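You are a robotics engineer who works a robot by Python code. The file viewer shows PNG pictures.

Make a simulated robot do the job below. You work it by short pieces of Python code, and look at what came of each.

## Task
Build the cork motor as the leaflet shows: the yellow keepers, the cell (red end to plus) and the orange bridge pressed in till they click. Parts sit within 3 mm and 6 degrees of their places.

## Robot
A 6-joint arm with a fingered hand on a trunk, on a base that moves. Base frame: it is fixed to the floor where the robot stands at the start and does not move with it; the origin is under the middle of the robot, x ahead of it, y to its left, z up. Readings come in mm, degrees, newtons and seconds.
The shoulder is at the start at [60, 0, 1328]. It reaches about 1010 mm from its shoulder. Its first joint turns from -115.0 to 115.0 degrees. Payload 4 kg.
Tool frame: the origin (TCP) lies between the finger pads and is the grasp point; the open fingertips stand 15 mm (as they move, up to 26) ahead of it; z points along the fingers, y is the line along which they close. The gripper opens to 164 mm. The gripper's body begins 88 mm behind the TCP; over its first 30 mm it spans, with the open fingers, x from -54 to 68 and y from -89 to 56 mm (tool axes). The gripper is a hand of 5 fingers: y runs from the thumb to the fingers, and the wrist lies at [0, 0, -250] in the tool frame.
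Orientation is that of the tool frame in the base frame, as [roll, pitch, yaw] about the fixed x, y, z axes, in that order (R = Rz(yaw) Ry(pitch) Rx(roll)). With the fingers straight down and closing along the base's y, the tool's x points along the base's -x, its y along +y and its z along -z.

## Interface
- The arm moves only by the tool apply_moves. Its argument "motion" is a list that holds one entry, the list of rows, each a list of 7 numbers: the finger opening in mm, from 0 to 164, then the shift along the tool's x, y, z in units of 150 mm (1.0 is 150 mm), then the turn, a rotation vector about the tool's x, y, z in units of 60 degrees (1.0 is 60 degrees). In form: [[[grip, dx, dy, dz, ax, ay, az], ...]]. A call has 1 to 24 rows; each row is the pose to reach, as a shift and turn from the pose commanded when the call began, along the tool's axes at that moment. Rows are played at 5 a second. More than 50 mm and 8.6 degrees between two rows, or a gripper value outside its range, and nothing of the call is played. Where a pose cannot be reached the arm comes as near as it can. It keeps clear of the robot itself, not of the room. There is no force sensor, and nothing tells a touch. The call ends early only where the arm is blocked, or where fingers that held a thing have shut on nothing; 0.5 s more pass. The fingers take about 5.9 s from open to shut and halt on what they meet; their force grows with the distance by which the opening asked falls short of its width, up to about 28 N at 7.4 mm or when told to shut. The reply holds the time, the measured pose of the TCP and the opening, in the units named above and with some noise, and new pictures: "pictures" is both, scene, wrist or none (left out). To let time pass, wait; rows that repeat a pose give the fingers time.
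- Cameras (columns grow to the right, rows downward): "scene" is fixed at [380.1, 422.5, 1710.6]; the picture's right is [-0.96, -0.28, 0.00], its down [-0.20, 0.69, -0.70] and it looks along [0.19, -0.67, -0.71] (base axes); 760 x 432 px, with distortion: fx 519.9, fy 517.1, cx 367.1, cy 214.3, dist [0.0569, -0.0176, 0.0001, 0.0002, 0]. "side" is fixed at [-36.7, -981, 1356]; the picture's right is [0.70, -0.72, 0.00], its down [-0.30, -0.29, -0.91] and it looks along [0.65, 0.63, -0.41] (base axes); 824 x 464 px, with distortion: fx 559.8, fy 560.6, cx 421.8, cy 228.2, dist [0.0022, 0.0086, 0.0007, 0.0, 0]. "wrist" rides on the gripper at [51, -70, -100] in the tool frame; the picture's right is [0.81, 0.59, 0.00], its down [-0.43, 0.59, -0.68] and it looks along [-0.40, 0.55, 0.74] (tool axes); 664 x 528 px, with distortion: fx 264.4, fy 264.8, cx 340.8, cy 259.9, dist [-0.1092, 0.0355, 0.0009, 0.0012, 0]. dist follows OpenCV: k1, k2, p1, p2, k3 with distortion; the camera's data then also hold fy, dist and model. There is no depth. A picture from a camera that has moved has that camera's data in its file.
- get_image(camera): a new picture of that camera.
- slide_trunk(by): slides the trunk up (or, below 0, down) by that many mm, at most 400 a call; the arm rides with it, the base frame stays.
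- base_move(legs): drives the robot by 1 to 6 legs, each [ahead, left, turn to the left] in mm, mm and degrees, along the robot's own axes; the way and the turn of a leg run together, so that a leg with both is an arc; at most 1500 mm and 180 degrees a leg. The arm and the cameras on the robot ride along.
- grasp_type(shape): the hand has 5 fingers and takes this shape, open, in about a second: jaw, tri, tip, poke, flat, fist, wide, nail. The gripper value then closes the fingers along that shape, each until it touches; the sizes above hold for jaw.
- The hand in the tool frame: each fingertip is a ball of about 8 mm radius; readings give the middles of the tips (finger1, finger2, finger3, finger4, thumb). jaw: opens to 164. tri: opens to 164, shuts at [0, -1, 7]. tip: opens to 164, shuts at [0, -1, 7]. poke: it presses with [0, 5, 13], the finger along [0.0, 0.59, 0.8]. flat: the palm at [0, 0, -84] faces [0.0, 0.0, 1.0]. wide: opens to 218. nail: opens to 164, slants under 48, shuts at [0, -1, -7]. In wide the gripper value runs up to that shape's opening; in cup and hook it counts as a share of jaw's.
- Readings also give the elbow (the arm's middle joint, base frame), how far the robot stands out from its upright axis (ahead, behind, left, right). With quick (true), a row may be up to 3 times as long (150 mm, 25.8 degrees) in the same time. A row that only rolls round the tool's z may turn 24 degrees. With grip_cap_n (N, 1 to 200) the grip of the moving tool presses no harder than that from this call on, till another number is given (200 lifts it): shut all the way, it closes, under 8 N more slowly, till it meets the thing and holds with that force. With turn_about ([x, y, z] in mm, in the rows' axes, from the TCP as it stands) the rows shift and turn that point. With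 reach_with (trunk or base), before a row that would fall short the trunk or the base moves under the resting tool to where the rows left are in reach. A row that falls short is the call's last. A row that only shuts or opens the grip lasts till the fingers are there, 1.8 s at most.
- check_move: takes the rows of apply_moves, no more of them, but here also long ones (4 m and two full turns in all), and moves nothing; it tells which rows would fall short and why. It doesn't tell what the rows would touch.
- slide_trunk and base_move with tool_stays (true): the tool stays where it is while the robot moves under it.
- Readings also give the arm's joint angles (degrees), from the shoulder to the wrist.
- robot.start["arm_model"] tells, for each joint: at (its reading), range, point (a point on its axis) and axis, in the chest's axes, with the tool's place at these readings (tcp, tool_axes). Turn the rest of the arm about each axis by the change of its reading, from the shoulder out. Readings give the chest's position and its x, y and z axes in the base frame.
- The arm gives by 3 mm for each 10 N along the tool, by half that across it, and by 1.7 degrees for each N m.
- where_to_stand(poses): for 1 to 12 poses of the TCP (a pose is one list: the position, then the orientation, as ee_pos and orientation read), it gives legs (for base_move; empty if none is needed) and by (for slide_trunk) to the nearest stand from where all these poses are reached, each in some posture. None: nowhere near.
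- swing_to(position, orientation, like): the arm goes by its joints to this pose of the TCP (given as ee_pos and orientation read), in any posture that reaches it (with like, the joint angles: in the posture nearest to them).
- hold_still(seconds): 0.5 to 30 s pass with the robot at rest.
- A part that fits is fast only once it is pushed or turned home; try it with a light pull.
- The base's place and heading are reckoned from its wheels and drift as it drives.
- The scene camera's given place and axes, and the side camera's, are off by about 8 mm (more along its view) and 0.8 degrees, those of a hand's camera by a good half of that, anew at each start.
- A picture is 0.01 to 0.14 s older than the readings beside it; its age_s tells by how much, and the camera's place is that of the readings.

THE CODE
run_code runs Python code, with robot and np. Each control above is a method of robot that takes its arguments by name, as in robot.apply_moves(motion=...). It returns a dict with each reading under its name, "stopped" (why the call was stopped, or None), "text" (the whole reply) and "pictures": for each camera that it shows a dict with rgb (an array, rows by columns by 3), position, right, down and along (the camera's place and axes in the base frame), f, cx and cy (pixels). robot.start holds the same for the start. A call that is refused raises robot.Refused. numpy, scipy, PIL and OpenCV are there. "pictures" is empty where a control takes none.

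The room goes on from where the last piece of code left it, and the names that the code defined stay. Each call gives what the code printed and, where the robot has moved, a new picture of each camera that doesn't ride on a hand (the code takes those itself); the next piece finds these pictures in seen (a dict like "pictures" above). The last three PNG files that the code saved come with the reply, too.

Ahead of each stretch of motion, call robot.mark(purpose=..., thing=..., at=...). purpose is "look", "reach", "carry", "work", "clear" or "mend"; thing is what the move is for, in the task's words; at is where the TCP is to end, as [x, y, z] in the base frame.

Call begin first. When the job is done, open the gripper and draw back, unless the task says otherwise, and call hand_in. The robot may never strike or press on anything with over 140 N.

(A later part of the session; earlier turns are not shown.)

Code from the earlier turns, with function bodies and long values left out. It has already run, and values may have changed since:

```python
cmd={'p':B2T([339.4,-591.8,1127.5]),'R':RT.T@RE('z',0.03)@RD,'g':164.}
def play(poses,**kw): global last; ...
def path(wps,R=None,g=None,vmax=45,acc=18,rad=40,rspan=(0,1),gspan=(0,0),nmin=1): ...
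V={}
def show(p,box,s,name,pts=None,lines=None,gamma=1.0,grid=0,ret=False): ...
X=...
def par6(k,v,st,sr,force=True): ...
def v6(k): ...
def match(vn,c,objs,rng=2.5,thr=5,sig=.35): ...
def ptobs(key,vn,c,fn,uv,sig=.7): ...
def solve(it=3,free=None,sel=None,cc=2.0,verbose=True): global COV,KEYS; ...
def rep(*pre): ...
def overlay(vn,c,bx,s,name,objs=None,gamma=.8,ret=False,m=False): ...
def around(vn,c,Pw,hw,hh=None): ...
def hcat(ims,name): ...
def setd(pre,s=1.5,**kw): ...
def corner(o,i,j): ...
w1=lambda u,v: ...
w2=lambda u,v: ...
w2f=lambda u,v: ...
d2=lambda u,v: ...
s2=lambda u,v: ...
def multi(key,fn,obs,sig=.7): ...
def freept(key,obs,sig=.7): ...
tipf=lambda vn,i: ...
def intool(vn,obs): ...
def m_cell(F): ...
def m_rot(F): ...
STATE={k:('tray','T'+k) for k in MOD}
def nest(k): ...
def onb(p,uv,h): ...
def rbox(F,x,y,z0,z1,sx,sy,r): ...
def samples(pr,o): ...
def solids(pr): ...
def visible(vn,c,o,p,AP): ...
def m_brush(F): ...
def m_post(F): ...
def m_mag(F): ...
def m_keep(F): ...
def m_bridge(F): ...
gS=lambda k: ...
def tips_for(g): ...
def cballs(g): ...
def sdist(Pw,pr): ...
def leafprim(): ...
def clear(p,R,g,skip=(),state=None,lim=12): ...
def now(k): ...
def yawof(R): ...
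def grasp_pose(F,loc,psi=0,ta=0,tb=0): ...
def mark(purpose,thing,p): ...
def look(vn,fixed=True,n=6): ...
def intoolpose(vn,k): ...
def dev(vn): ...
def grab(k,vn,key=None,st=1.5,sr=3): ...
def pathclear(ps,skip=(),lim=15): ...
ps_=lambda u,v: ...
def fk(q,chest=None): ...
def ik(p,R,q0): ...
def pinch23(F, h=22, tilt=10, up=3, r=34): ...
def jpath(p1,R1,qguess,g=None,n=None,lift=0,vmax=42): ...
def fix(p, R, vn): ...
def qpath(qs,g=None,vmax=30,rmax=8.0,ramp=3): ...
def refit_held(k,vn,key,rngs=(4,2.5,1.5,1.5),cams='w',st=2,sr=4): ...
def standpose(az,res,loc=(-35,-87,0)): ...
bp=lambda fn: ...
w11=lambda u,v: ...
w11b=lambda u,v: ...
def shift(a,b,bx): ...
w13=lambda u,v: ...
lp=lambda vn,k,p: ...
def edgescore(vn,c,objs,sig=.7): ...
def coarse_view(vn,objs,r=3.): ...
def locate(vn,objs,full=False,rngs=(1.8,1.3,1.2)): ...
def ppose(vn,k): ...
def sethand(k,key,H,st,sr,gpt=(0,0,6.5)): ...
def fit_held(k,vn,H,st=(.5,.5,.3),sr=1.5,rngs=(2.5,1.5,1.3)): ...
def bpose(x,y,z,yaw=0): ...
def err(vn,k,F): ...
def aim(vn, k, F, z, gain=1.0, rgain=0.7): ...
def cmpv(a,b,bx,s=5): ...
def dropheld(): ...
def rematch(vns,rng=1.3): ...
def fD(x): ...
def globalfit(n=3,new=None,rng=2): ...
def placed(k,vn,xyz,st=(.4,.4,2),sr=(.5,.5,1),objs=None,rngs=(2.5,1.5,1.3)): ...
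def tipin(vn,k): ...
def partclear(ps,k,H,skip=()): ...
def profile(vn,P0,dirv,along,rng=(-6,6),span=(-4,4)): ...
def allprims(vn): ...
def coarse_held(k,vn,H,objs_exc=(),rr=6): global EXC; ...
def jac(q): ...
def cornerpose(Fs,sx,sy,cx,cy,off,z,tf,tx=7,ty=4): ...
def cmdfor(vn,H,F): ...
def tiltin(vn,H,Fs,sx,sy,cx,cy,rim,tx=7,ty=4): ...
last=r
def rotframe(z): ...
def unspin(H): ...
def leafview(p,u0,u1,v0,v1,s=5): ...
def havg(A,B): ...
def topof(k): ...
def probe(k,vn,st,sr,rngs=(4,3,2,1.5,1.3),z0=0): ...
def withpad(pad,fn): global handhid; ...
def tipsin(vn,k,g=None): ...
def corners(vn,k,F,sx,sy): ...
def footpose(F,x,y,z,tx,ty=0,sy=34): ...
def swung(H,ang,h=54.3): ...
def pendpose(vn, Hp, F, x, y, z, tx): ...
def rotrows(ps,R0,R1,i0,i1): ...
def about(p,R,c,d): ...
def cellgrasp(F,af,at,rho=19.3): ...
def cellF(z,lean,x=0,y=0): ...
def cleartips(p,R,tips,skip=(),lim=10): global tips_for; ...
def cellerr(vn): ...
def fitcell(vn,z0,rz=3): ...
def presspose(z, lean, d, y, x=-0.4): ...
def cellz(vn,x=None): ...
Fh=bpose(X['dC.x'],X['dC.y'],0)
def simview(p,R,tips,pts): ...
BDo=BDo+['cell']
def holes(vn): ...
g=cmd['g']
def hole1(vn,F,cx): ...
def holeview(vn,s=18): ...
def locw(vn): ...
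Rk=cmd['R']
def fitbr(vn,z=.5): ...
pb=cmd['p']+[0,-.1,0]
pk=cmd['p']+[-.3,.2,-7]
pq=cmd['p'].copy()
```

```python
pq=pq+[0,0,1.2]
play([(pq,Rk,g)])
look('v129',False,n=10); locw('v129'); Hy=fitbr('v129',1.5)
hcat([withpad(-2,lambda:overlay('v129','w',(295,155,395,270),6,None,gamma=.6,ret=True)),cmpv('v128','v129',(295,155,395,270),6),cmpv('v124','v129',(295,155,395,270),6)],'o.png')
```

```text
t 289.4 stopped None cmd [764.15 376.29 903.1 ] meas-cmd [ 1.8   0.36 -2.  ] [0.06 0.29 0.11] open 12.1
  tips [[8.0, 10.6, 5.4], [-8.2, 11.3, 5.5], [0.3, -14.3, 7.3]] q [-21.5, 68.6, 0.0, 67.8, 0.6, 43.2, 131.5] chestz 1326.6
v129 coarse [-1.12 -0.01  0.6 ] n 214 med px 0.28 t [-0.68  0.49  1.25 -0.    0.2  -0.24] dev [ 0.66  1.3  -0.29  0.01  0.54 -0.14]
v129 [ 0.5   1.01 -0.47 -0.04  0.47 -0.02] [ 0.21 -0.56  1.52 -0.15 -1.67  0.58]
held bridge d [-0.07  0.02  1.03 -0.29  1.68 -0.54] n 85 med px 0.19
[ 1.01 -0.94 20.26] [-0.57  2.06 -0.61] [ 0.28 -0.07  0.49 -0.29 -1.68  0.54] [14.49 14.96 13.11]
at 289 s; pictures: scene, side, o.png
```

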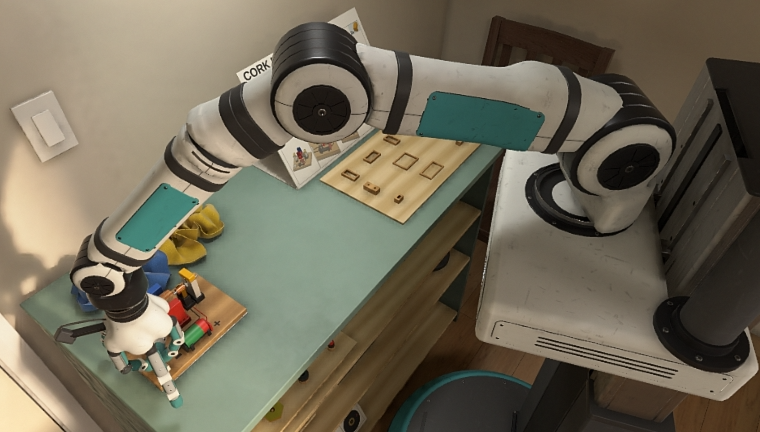

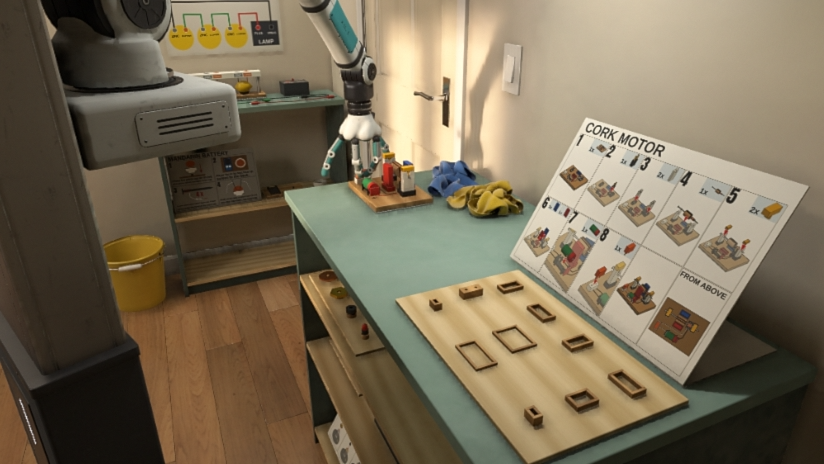

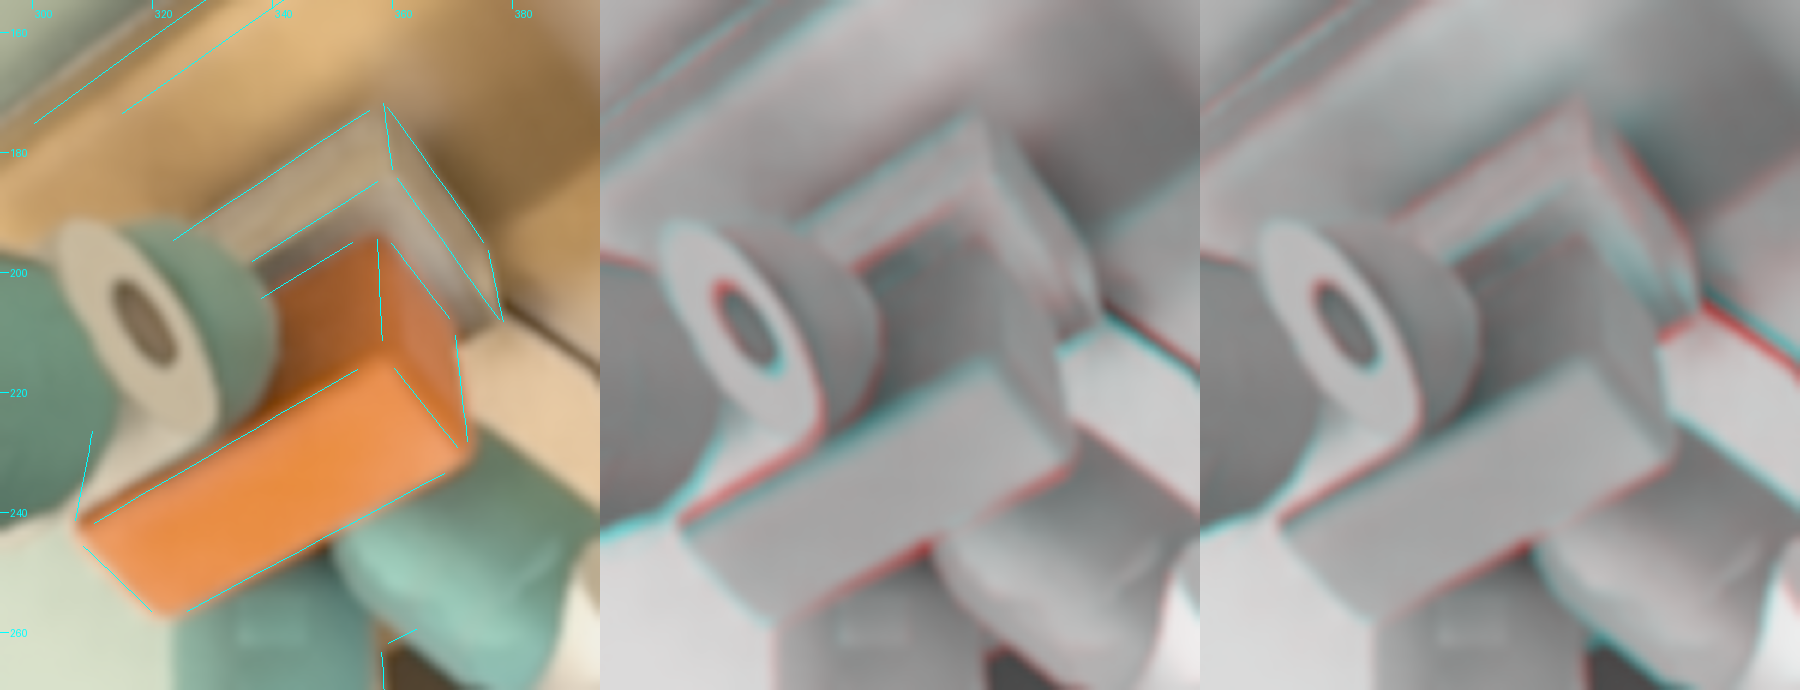

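```python
po=cmd['p'].copy(); po[2]=900.8
mark('clear','orange bridge',po)
play([(po,Rk,g),(po,Rk,24)],grip_cap_n=9)
withpad(-1,lambda:placed('bridge','v130',(-42.5,76.97,14.2),objs=BDo)); BDo=BDo+['bridge']
print(tipsin('v130','bridge'))
overlay('v130','w',(250,120,480,400),4,'o.png',gamma=.6)
T0=np.array(V['v111']['tips']); T0[0]=[95,-31,3]; T0[3]=[-95,-31,3]
for psi in(-180,-165,-150,-135,-120,-105,-90):
    for tb in(0,-7):
        p,R=grasp_pose(Fh,[0,0,39],psi,0,tb); print(psi,tb,cleartips(p,R,T0,('cell',),10), [c for c in cleartips(p,R,V['v108']['tips'],('cell',),10) if c[2][0] in(0,3)])
```

```text
t 291.1 stopped None cmd [764.15 376.29 900.8 ] meas-cmd [0.4  0.69 0.5 ] [-0.04  0.29  0.11] open 24.7
  tips [[12.2, 16.6, 6.6], [-11.9, 16.3, 6.4], [-0.5, -20.0, 6.5]] q [-21.6, 68.9, 0.0, 67.3, 0.6, 43.4, 131.6] chestz 1327.7
v130 coarse [-1.22  0.88 -0.01] n 298 med px 0.3 t [-1.4   0.92 -0.09 -0.16 -0.34  0.11] dev [-0.51  1.37  0.43 -0.24 -0.03  0.17]
Bbridge x=-42.85(0.13) y=76.60(0.19) z=13.56(0.25) rx=-0.94(0.34) ry=-1.46(0.31) rz=0.15(0.32)
[[ 11.27 -17.19  12.54]
 [-12.82 -16.89  13.31]
 [ -1.4   19.4   13.6 ]]
-180 0 [('blue', 2.7, (0, 'k2')), ('rotor', -5.9, (0, 'k2'))] [('blue', 3.0, (0, 'k2')), ('rotor', 9.0, (0, 'k2'))]
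-180 -7 [('blue', 4.3, (0, 2)), ('rotor', -0.2, (0, 2))] [('blue', 9.4, (0, 2))]
-165 0 [('postB', -8.3, (0, 2)), ('k2', -5.8, (0, 'k2')), ('rotor', -7.0, (0, 2))] [('postB', -6.2, (0, 2)), ('k2', -11.8, (0, 'k2')), ('rotor', 9.6, (0, 2))]
-165 -7 [('postB', -8.3, (0, 2)), ('k2', -6.1, (0, 'k2')), ('rotor', -3.3, (0, 2))] [('postB', -1.9, (0, 2)), ('k2', -9.5, (0, 2))]
-150 0 [('postB', -9.5, (0, 'k2')), ('k2', -8.0, (0, 'k2')), ('rotor', -1.7, (0, 2))] [('postB', 1.7, (0, 'k2')), ('k2', -3.7, (0, 'k2')), ('rotor', -0.6, (0, 2))]
-150 -7 [('postB', -6.2, (0, 2)), ('k2', -7.5, (0, 'k2')), ('rotor', -1.8, (0, 2))] [('postB', 8.0, (0, 2)), ('k2', -1.4, (0, 'k2')), ('rotor', 6.7, (0, 2))]
-135 0 [] []
-135 -7 [] []
-120 0 [('bridge', 8.8, (0, 2))] []
-120 -7 [] []
-105 0 [] []
-105 -7 [] []
-90 0 [('red', 8.5, (2, 1))] []
-90 -7 [] []
at 291 s; pictures: scene, side, o.png
```

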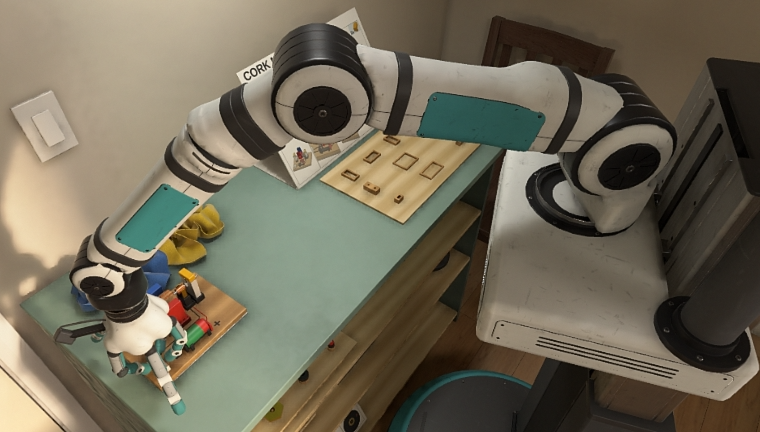

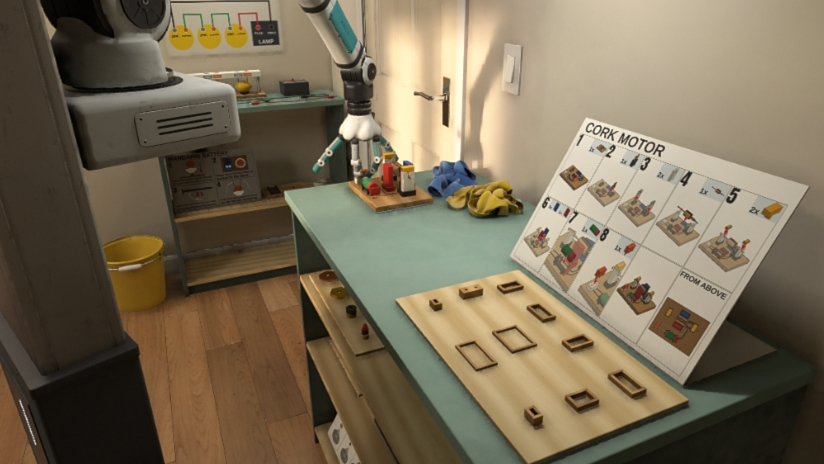

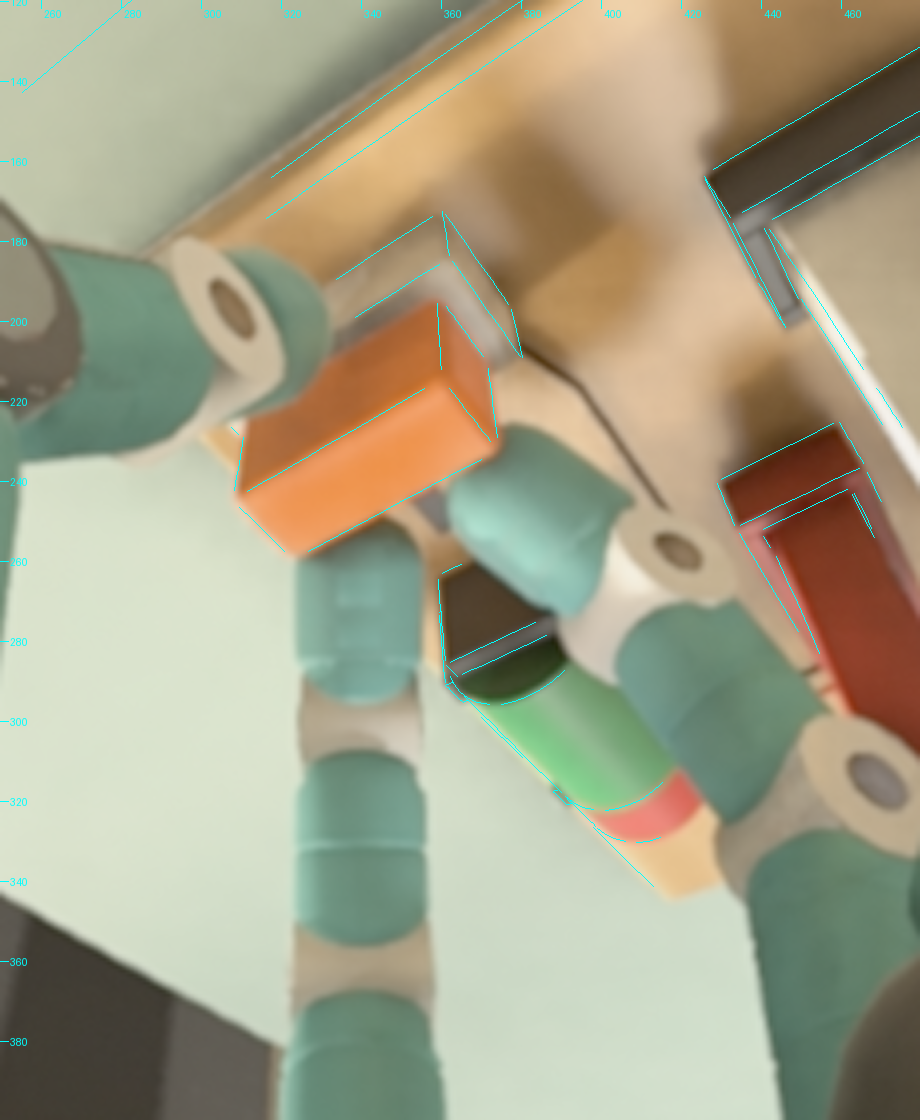

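```python
p,R=grasp_pose(Fh,[-2.5,-2.5,47],-105,0,-4)
ps=path([cmd['p']+[0,0,38],p+[0,8,22],p],R,0,vmax=14,acc=5,rad=[(22,30),(25,14)],rspan=(.1,.8),gspan=(.17,.25))
cl=[c+(i,) for i,q in enumerate(ps) for c in cleartips(q[0],q[1],tips_for(20),('cell',),8)]; print(len(ps),cl)
if all(c[1]>3 or c[3]<3 for c in cl) and len(ps)<=24:
    mark('reach','cell',p)
    play(ps,grip_cap_n=14)
    look('v131',False,n=12); locate('v131',BDo); print(tipsin('v131','cell'),last['fingertips'])
    overlay('v131','w',(250,120,420,290),5,'o.png',gamma=.6)
```

```text
16 [('bridge', 1.5, (1, 2), 0), ('bridge', 1.4, (2, 2), 0), ('bridge', 1.0, (4, 2), 0), ('white', 7.2, (1, 2), 0), ('white', 7.2, (2, 2), 0), ('white', 7.1, (4, 2), 0), ('bridge', 1.6, (1, 2), 1), ('bridge', 1.5, (2, 2), 1), ('bridge', 1.0, (4, 2), 1), ('bridge', 3.3, (1, 2), 2), ('bridge', 4.4, (2, 2), 2), ('bridge', 3.6, (4, 2), 2), ('red', 7.3, (1, 'k2'), 12), ('red', 3.1, (1, 'k2'), 13), ('red', 2.0, (1, 'k2'), 14), ('red', 2.0, (1, 'k2'), 15)]
at 291 s; pictures: none, as the robot has not moved
```

```python
print([round(q[2]) for q in ps])
cl=[c+(i,) for i,q in enumerate(ps) for c in cleartips(q[0],q[1],tips_for(float(np.clip(24-5*(i-5),2,24))),('cell',),8)]; print(cl)
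if all(c[1]>3 or c[3]<3 for c in cl):
    mark('reach','cell',p)
    play(ps,grip_cap_n=14)
    look('v131',False,n=12); locate('v131',BDo); print(tipsin('v131','cell'),last['fingertips'])
    overlay('v131','w',(250,120,420,290),5,'o.png',gamma=.6)
```

```text
[24, 24, 24, 14, 0, 0, 0, 0, 0, 0, 0, 0, 0, 0, 0, 0]
[('red', 8.0, (1, 0), 0), ('bridge', 3.1, (1, 2), 0), ('bridge', 3.1, (2, 2), 0), ('bridge', 3.0, (4, 2), 0), ('bridge', 3.2, (1, 2), 1), ('bridge', 3.1, (2, 2), 1), ('bridge', 3.0, (4, 2), 1), ('bridge', 4.6, (1, 2), 2), ('bridge', 5.8, (2, 2), 2), ('bridge', 5.2, (4, 2), 2)]
t 294.8 stopped None cmd [755.85 299.38 921.79] meas-cmd [ 1.9  -1.19 -0.59] [-0.11  0.1  -0.19] open 0.0
  tips [[7.2, 3.4, 8.6], [-5.1, 1.8, 9.9], [-0.1, -8.5, 7.1]] q [-17.7, 58.1, 0.0, 86.9, -4.7, 32.0, 57.3] chestz 1327.7
v131 coarse [-0.24  0.34 -0.43] n 436 med px 0.28 t [-0.35  0.26 -0.28  0.02 -0.17  0.02] dev [ 1.01  0.28 -1.21 -0.16 -0.11 -0.19]
[[ 4.14  2.23 27.42]
 [-0.53 -9.23 25.86]
 [-9.33 -1.7  28.02]] [[102.0, -33.3, -1.5], [7.2, 3.4, 8.6], [-5.1, 1.8, 9.9], [-100.7, -32.2, -2.5], [-0.1, -8.5, 7.1]]
at 295 s; pictures: scene, side, o.png
```

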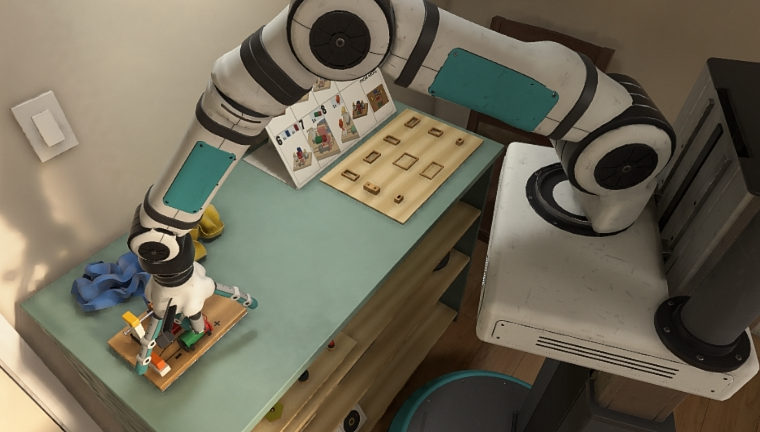

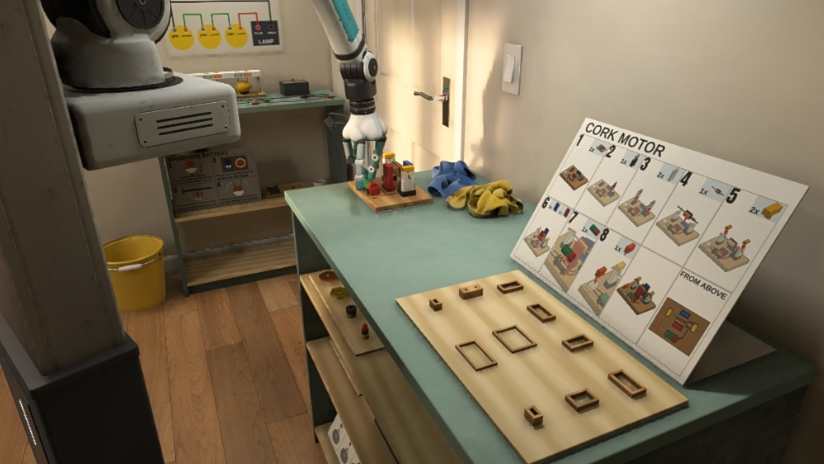

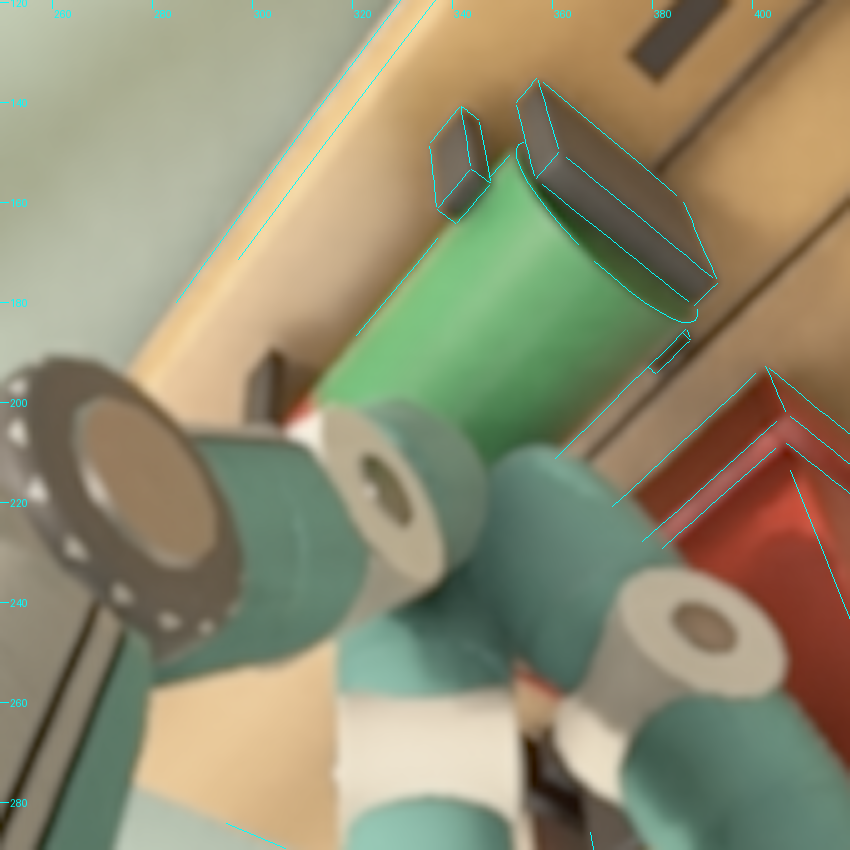

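```python
pk=cmd['p']+[-.7,3.5,0]; Rk=cmd['R']
mark('work','cell',pk-[0,0,7.5])
play([(pk-[0,y,z],Rk,0) for y,z in((1.7,1.5),(0,4),(0,6.5),(0,9),(0,11.5),(0,14),(0,16.2),(0,18),(0,19))])
look('v132',False,n=12); locate('v132',BDo); print(tipsin('v132','cell'))
overlay('v132','w',(250,120,420,290),5,'o.png',gamma=.6)
```

```text
t 297.0 stopped None cmd [755.15 302.88 902.79] meas-cmd [ 2.73  0.15 11.31] [-0.37 -0.46 -0.1 ] open 1.4
  tips [[7.2, 2.2, 7.9], [-5.6, 2.1, 7.8], [0.0, -8.5, 5.1]] q [-18.2, 59.6, 0.0, 85.3, -5.7, 32.0, 58.5] chestz 1328.0
v132 coarse [-0.34 -0.55  0.18] n 458 med px 0.24 t [-0.13 -0.51 -0.25  0.05 -0.11 -0.03] dev [ 2.92 -0.27 11.32 -0.36 -0.59 -0.15]
[[ 4.16  5.46 21.58]
 [ 0.73 -6.87 21.52]
 [-8.22  1.32 23.47]]
at 297 s; pictures: scene, side, o.png
```

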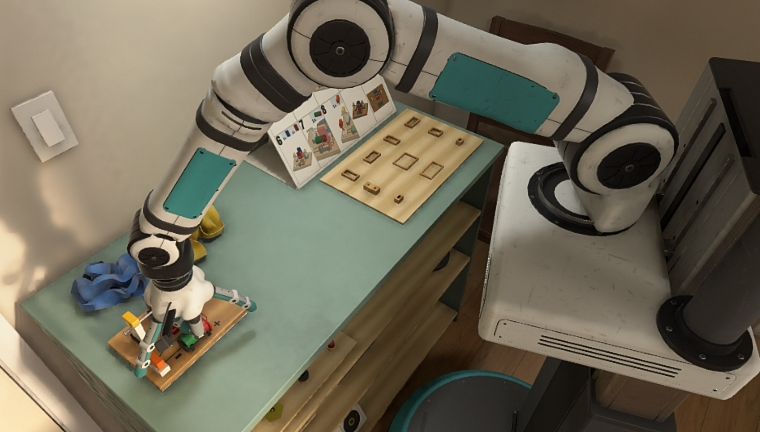

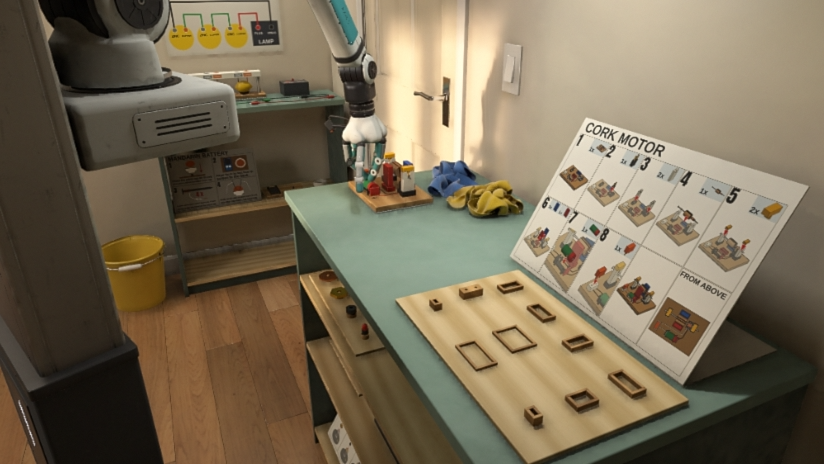

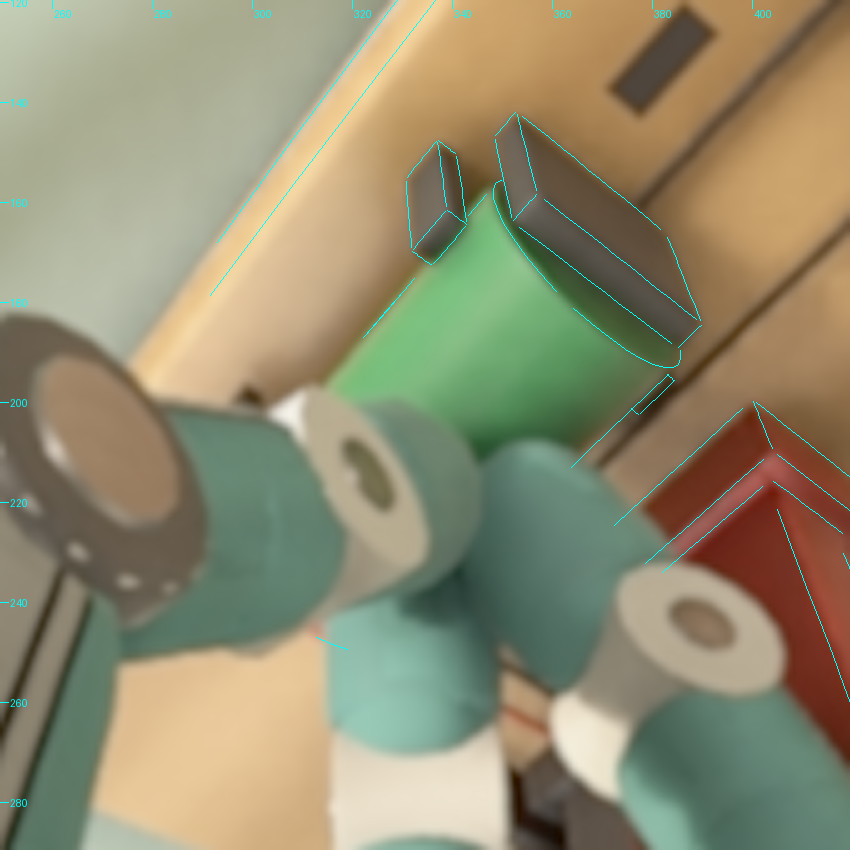

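```python
pe=np.array([760,280,1050.]); p0=cmd['p'].copy()
pre=[(p0+[0,0,z],Rk,0) for z in(3,8,14)]
sv=dict(cmd); cmd['p']=pre[-1][0]
ps=path([p0+[-8,0,70],pe],Rk,100,vmax=16,acc=8,rad=30,gspan=(.28,.4)); cmd.update(sv); ps=pre+ps
print(len(ps),[c+(i,) for i,q in enumerate(ps) for c in cleartips(q[0],q[1],tips_for(max(2,q[2])),('cell',),8)])
mark('clear','cell',pe)
play(ps+[ps[-1]],grip_cap_n=14)
look('v133',True,n=12); locate('v133',BDo)
bx=around('v133','w',bpose(0,0,25)[0],150,120)
overlay('v133','w',bx,4,'o.png',gamma=.65); show(V['v133']['w'],bx,4,'o2.png',gamma=.65)
hcat([overlay('v133',c,around('v133',c,bpose(0,0,25)[0],h,int(h*.85)),s,None,gamma=.7,ret=True) for c,h,s in(('s',80,5),('d',50,8))],'o3.png')
```

```text
14 [('red', 3.3, (1, 0), 0), ('red', 6.6, (1, 1), 1)]
t 300.4 stopped None cmd [ 760.  280. 1050.] meas-cmd [1.34 1.18 0.7 ] [-0.11  0.1  -0.19] open 99.1
  tips [[33.7, 46.0, 6.6], [-33.5, 46.5, 6.8], [0.5, -57.1, 6.3]] q [-16.0, 42.0, 0.0, 93.7, -3.6, 41.2, 54.3] chestz 1326.8
v133 coarse [-0.32 -0.25  1.68] n 802 med px 0.29 t [-0.29 -0.1   0.37 -0.05 -0.09  0.07] dev [ 0.42  1.25  1.45 -0.22 -0.02 -0.15]
at 300 s; pictures: scene, side, o.png, o2.png, o3.png
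```

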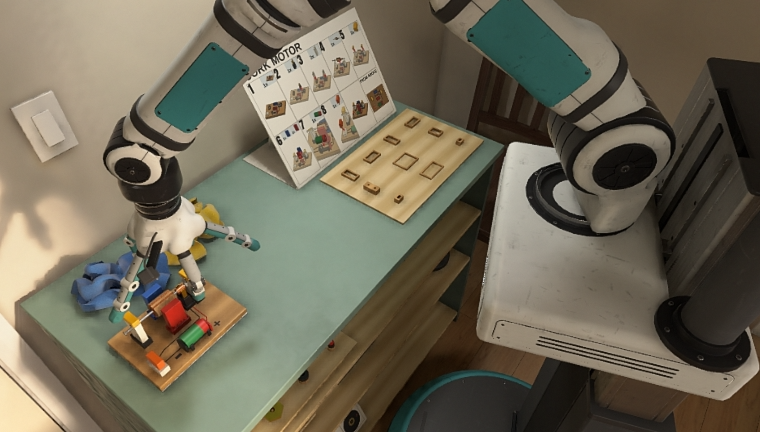

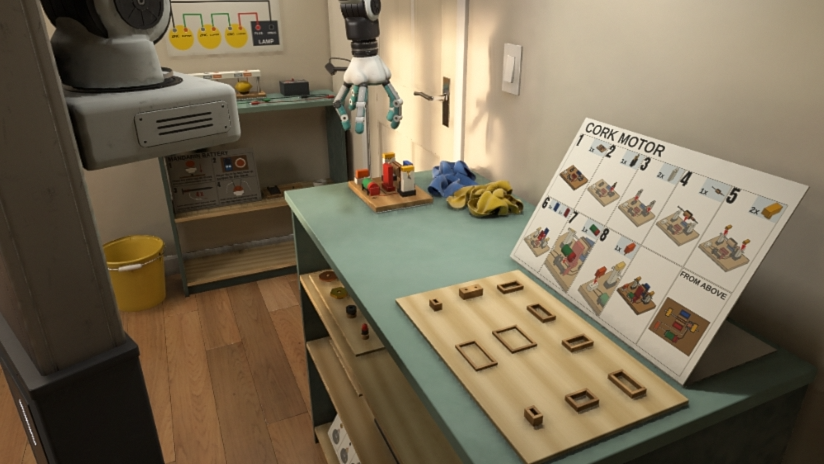

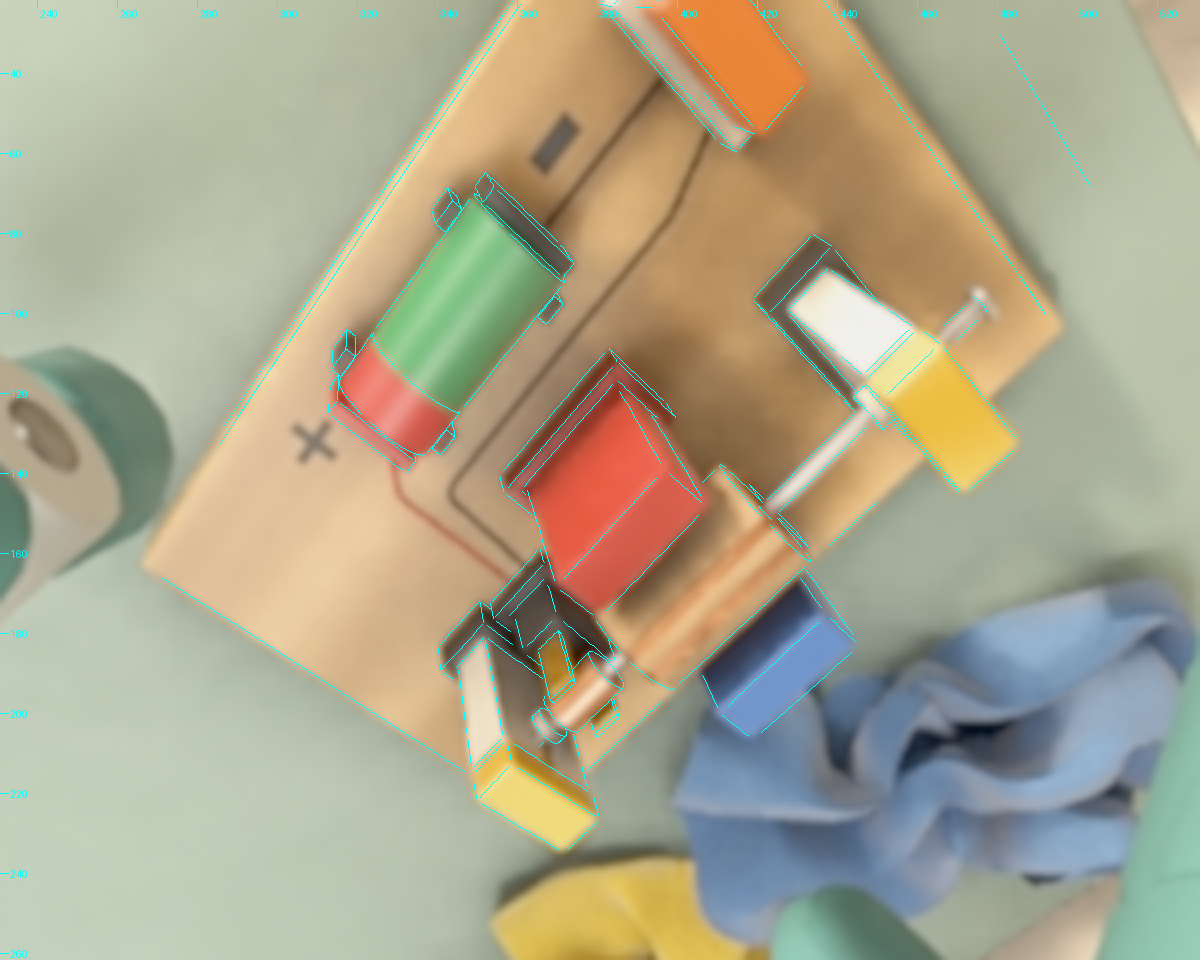

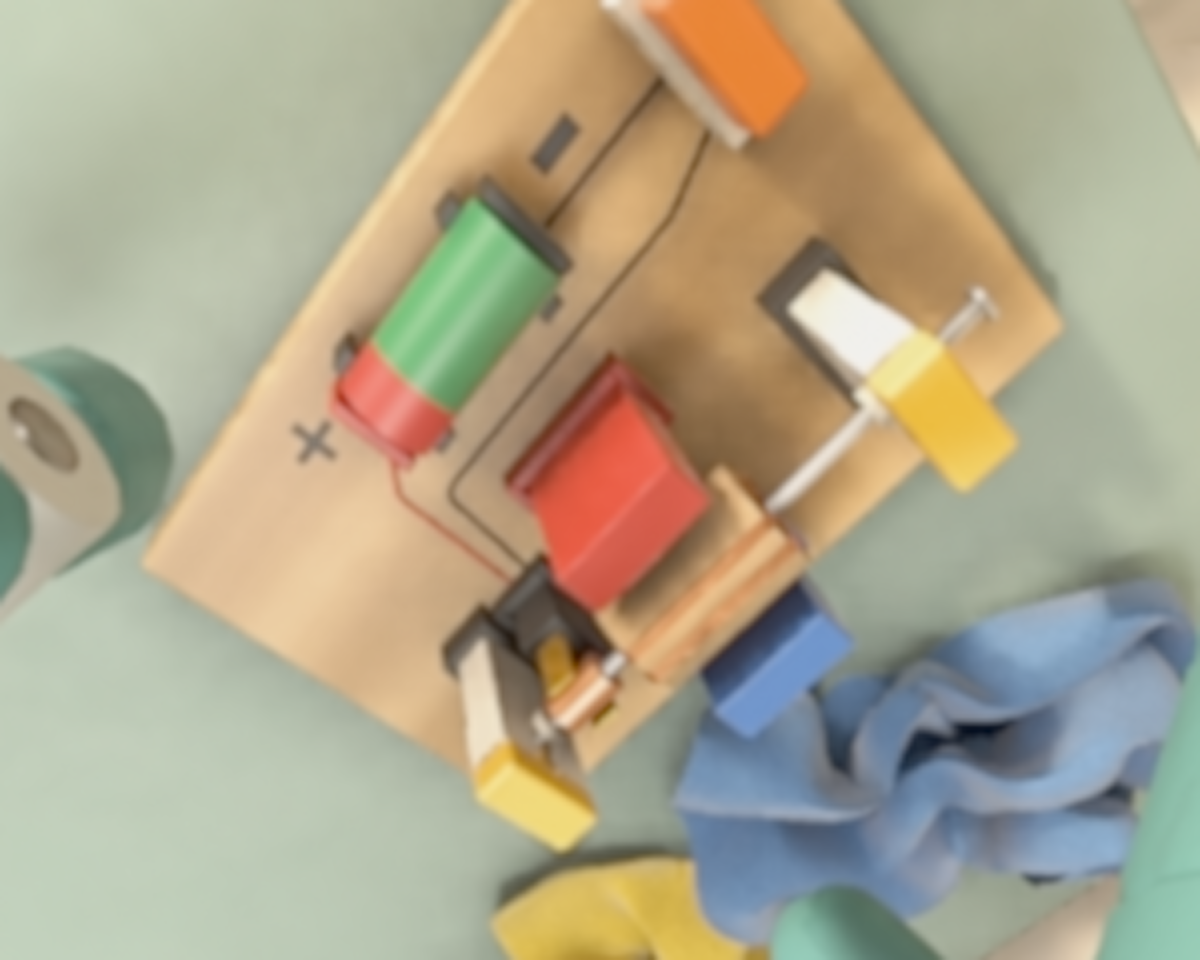

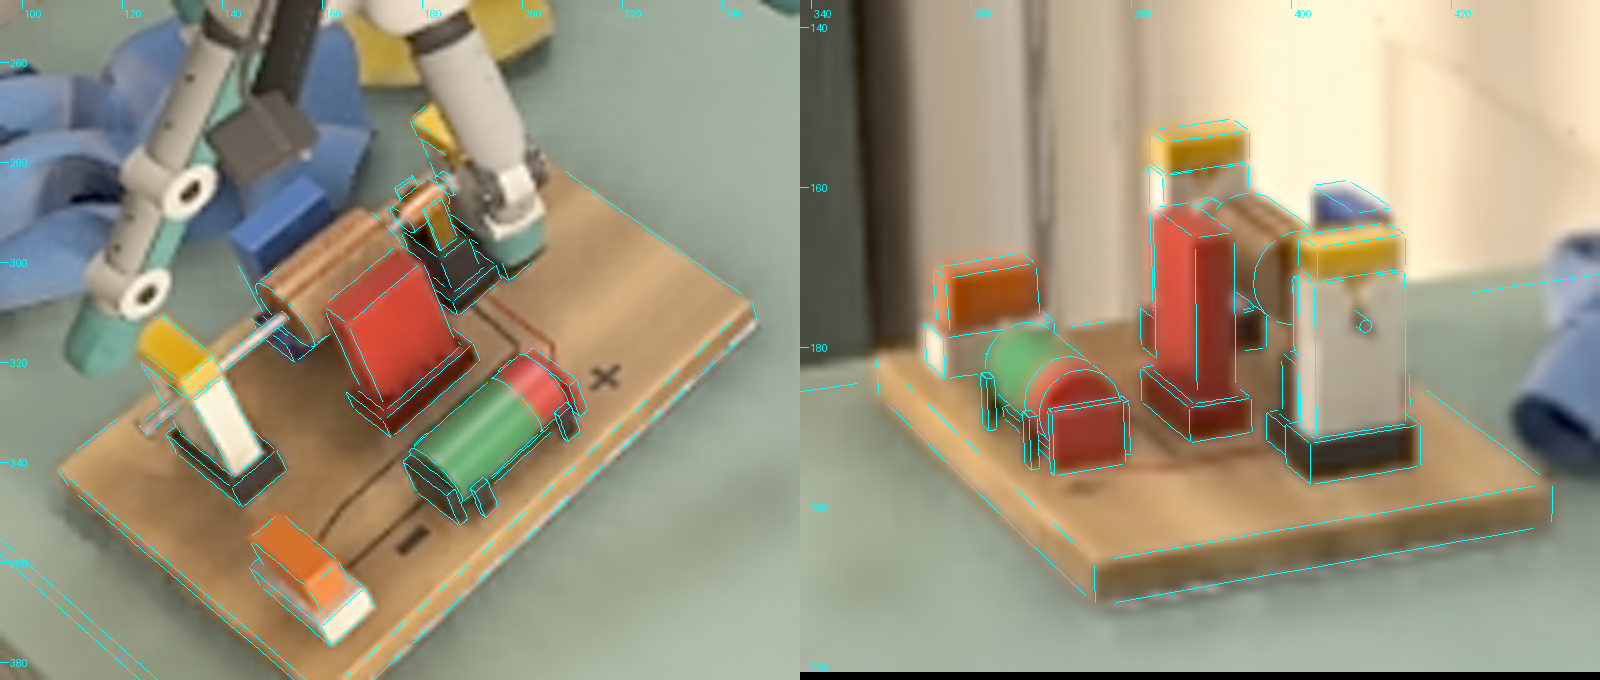

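```python
nom={'brush':(gS('ax'),gS('yB'),0),'postA':(gS('ax'),gS('yR'),0),'postB':(gS('ax'),gS('yL'),0),'k1':(gS('ax'),gS('yR'),62.5),'k2':(gS('ax'),gS('yL'),62.5),'blue':(gS('xb'),gS('ym'),1.5),'red':(gS('xr'),gS('ym'),1.5),'cell':(X['dC.x'],X['dC.y']+1.2,17),'bridge':(-42.5,76.97,14),'rotor':(gS('ax'),X['Brotor.y'],48)}
for k,n in nom.items():
    key='F'+k; par6(key,v6(STATE[k][1]),(.7,.7,1.5),(1.5,0 if k in('cell','rotor') else 1.5,1.5)); V['v133']['state'][k]=('board',key)
    for rng in(2.5,1.5,1.3):
        for c in 'wsd': match('v133',c,[k],rng if c=='w' else 1.3)
        solve(2,free=lambda q:q.startswith(key+'.'),sel=lambda b:b[0]=='v133',verbose=False)
    print(k,v6(key)-np.r_[n,0,0,0])
hcat([show(V['v133']['d'],(630,270,740,365),8,None,gamma=.8,ret=True),show(V['v133']['s'],(335,60,405,150),8,None,gamma=.8,ret=True)],'o.png')
hcat([show({'f32':np.stack([V['v0'][c]['f32'].mean(2)]+[V['v133'][c]['f32'].mean(2)]*2,-1)},(0,0,760,432),1,None,gamma=.7,ret=True) for c in 'sd'],'o2.png')
print(clear(cmd['p'],cmd['R'],100,lim=120))
```

```text
brush [ 0.27  0.28 -0.54 -0.05 -0.08 -0.11]
postA [-0.31  0.73  0.79  0.45 -0.24 -0.86]
postB [-0.27 -0.16  0.02 -0.17  0.24 -0.21]
k1 [ 0.29 -0.1  -0.54 -1.56 -0.53  1.03]
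k2 [-0.03  0.22  0.14  0.88  3.48  0.8 ]
blue [ 0.85  0.2   1.21 -0.43 -2.66  1.33]
red [-0.58  1.19  0.45  0.31  0.96 -0.22]
cell [-0.1   0.1   0.12  0.01  0.    0.44]
bridge [-0.5   0.11 -1.24  0.14  2.95 -0.16]
rotor [ 0.22 -0.02  0.2  -0.56  0.    0.17]
[('postA', 108.9, (2, 2)), ('blue', 111.6, (1, 2)), ('red', 105.3, (1, 2)), ('k1', 97.3, (2, 2)), ('k2', 109.9, (1, 2)), ('rotor', 108.2, (1, 2))]
at 300 s; pictures: o.png, o2.png
```

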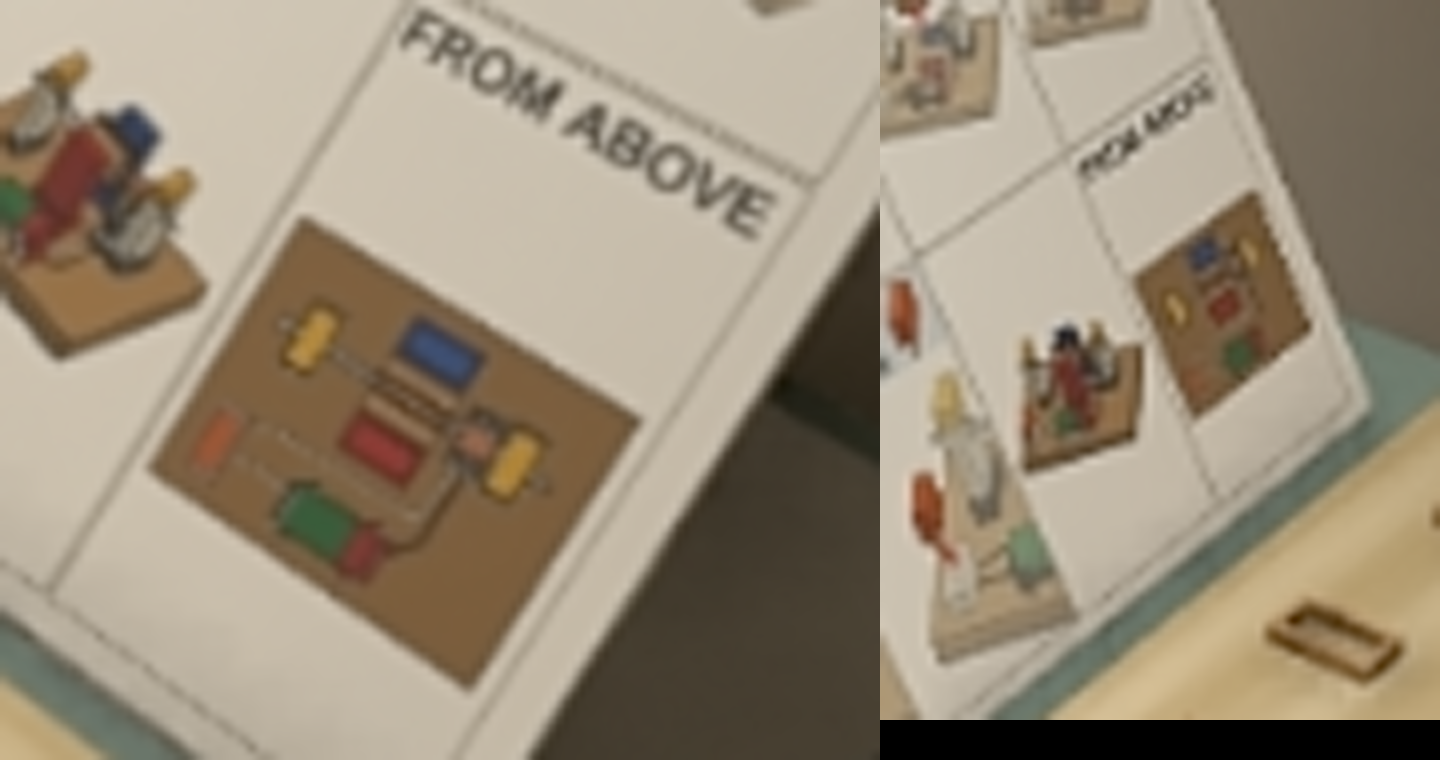

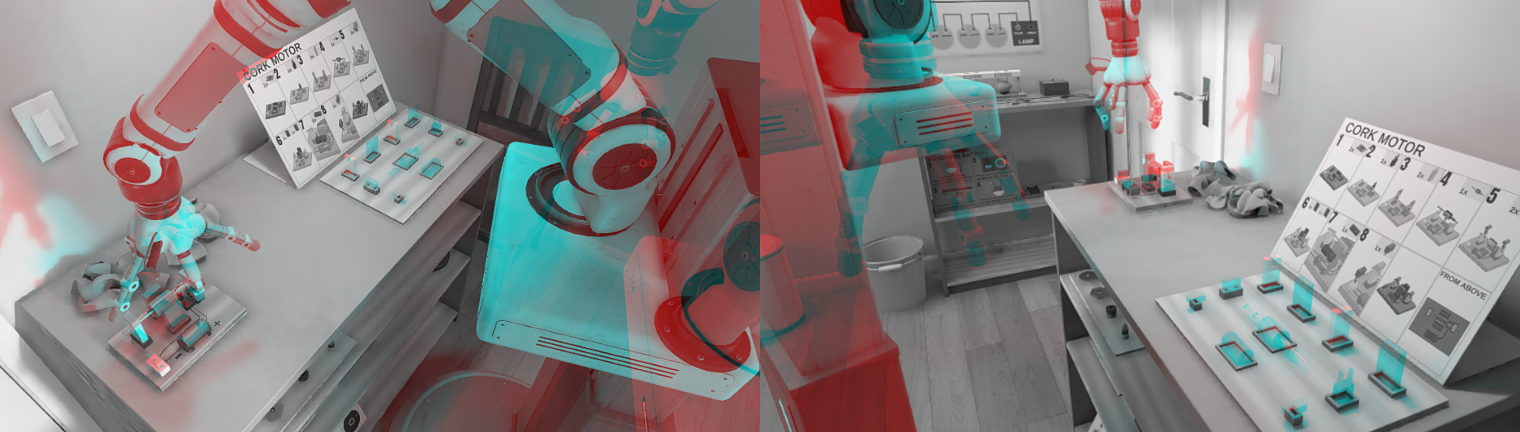

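Request:
hand_in()

```text
Handed in.
```

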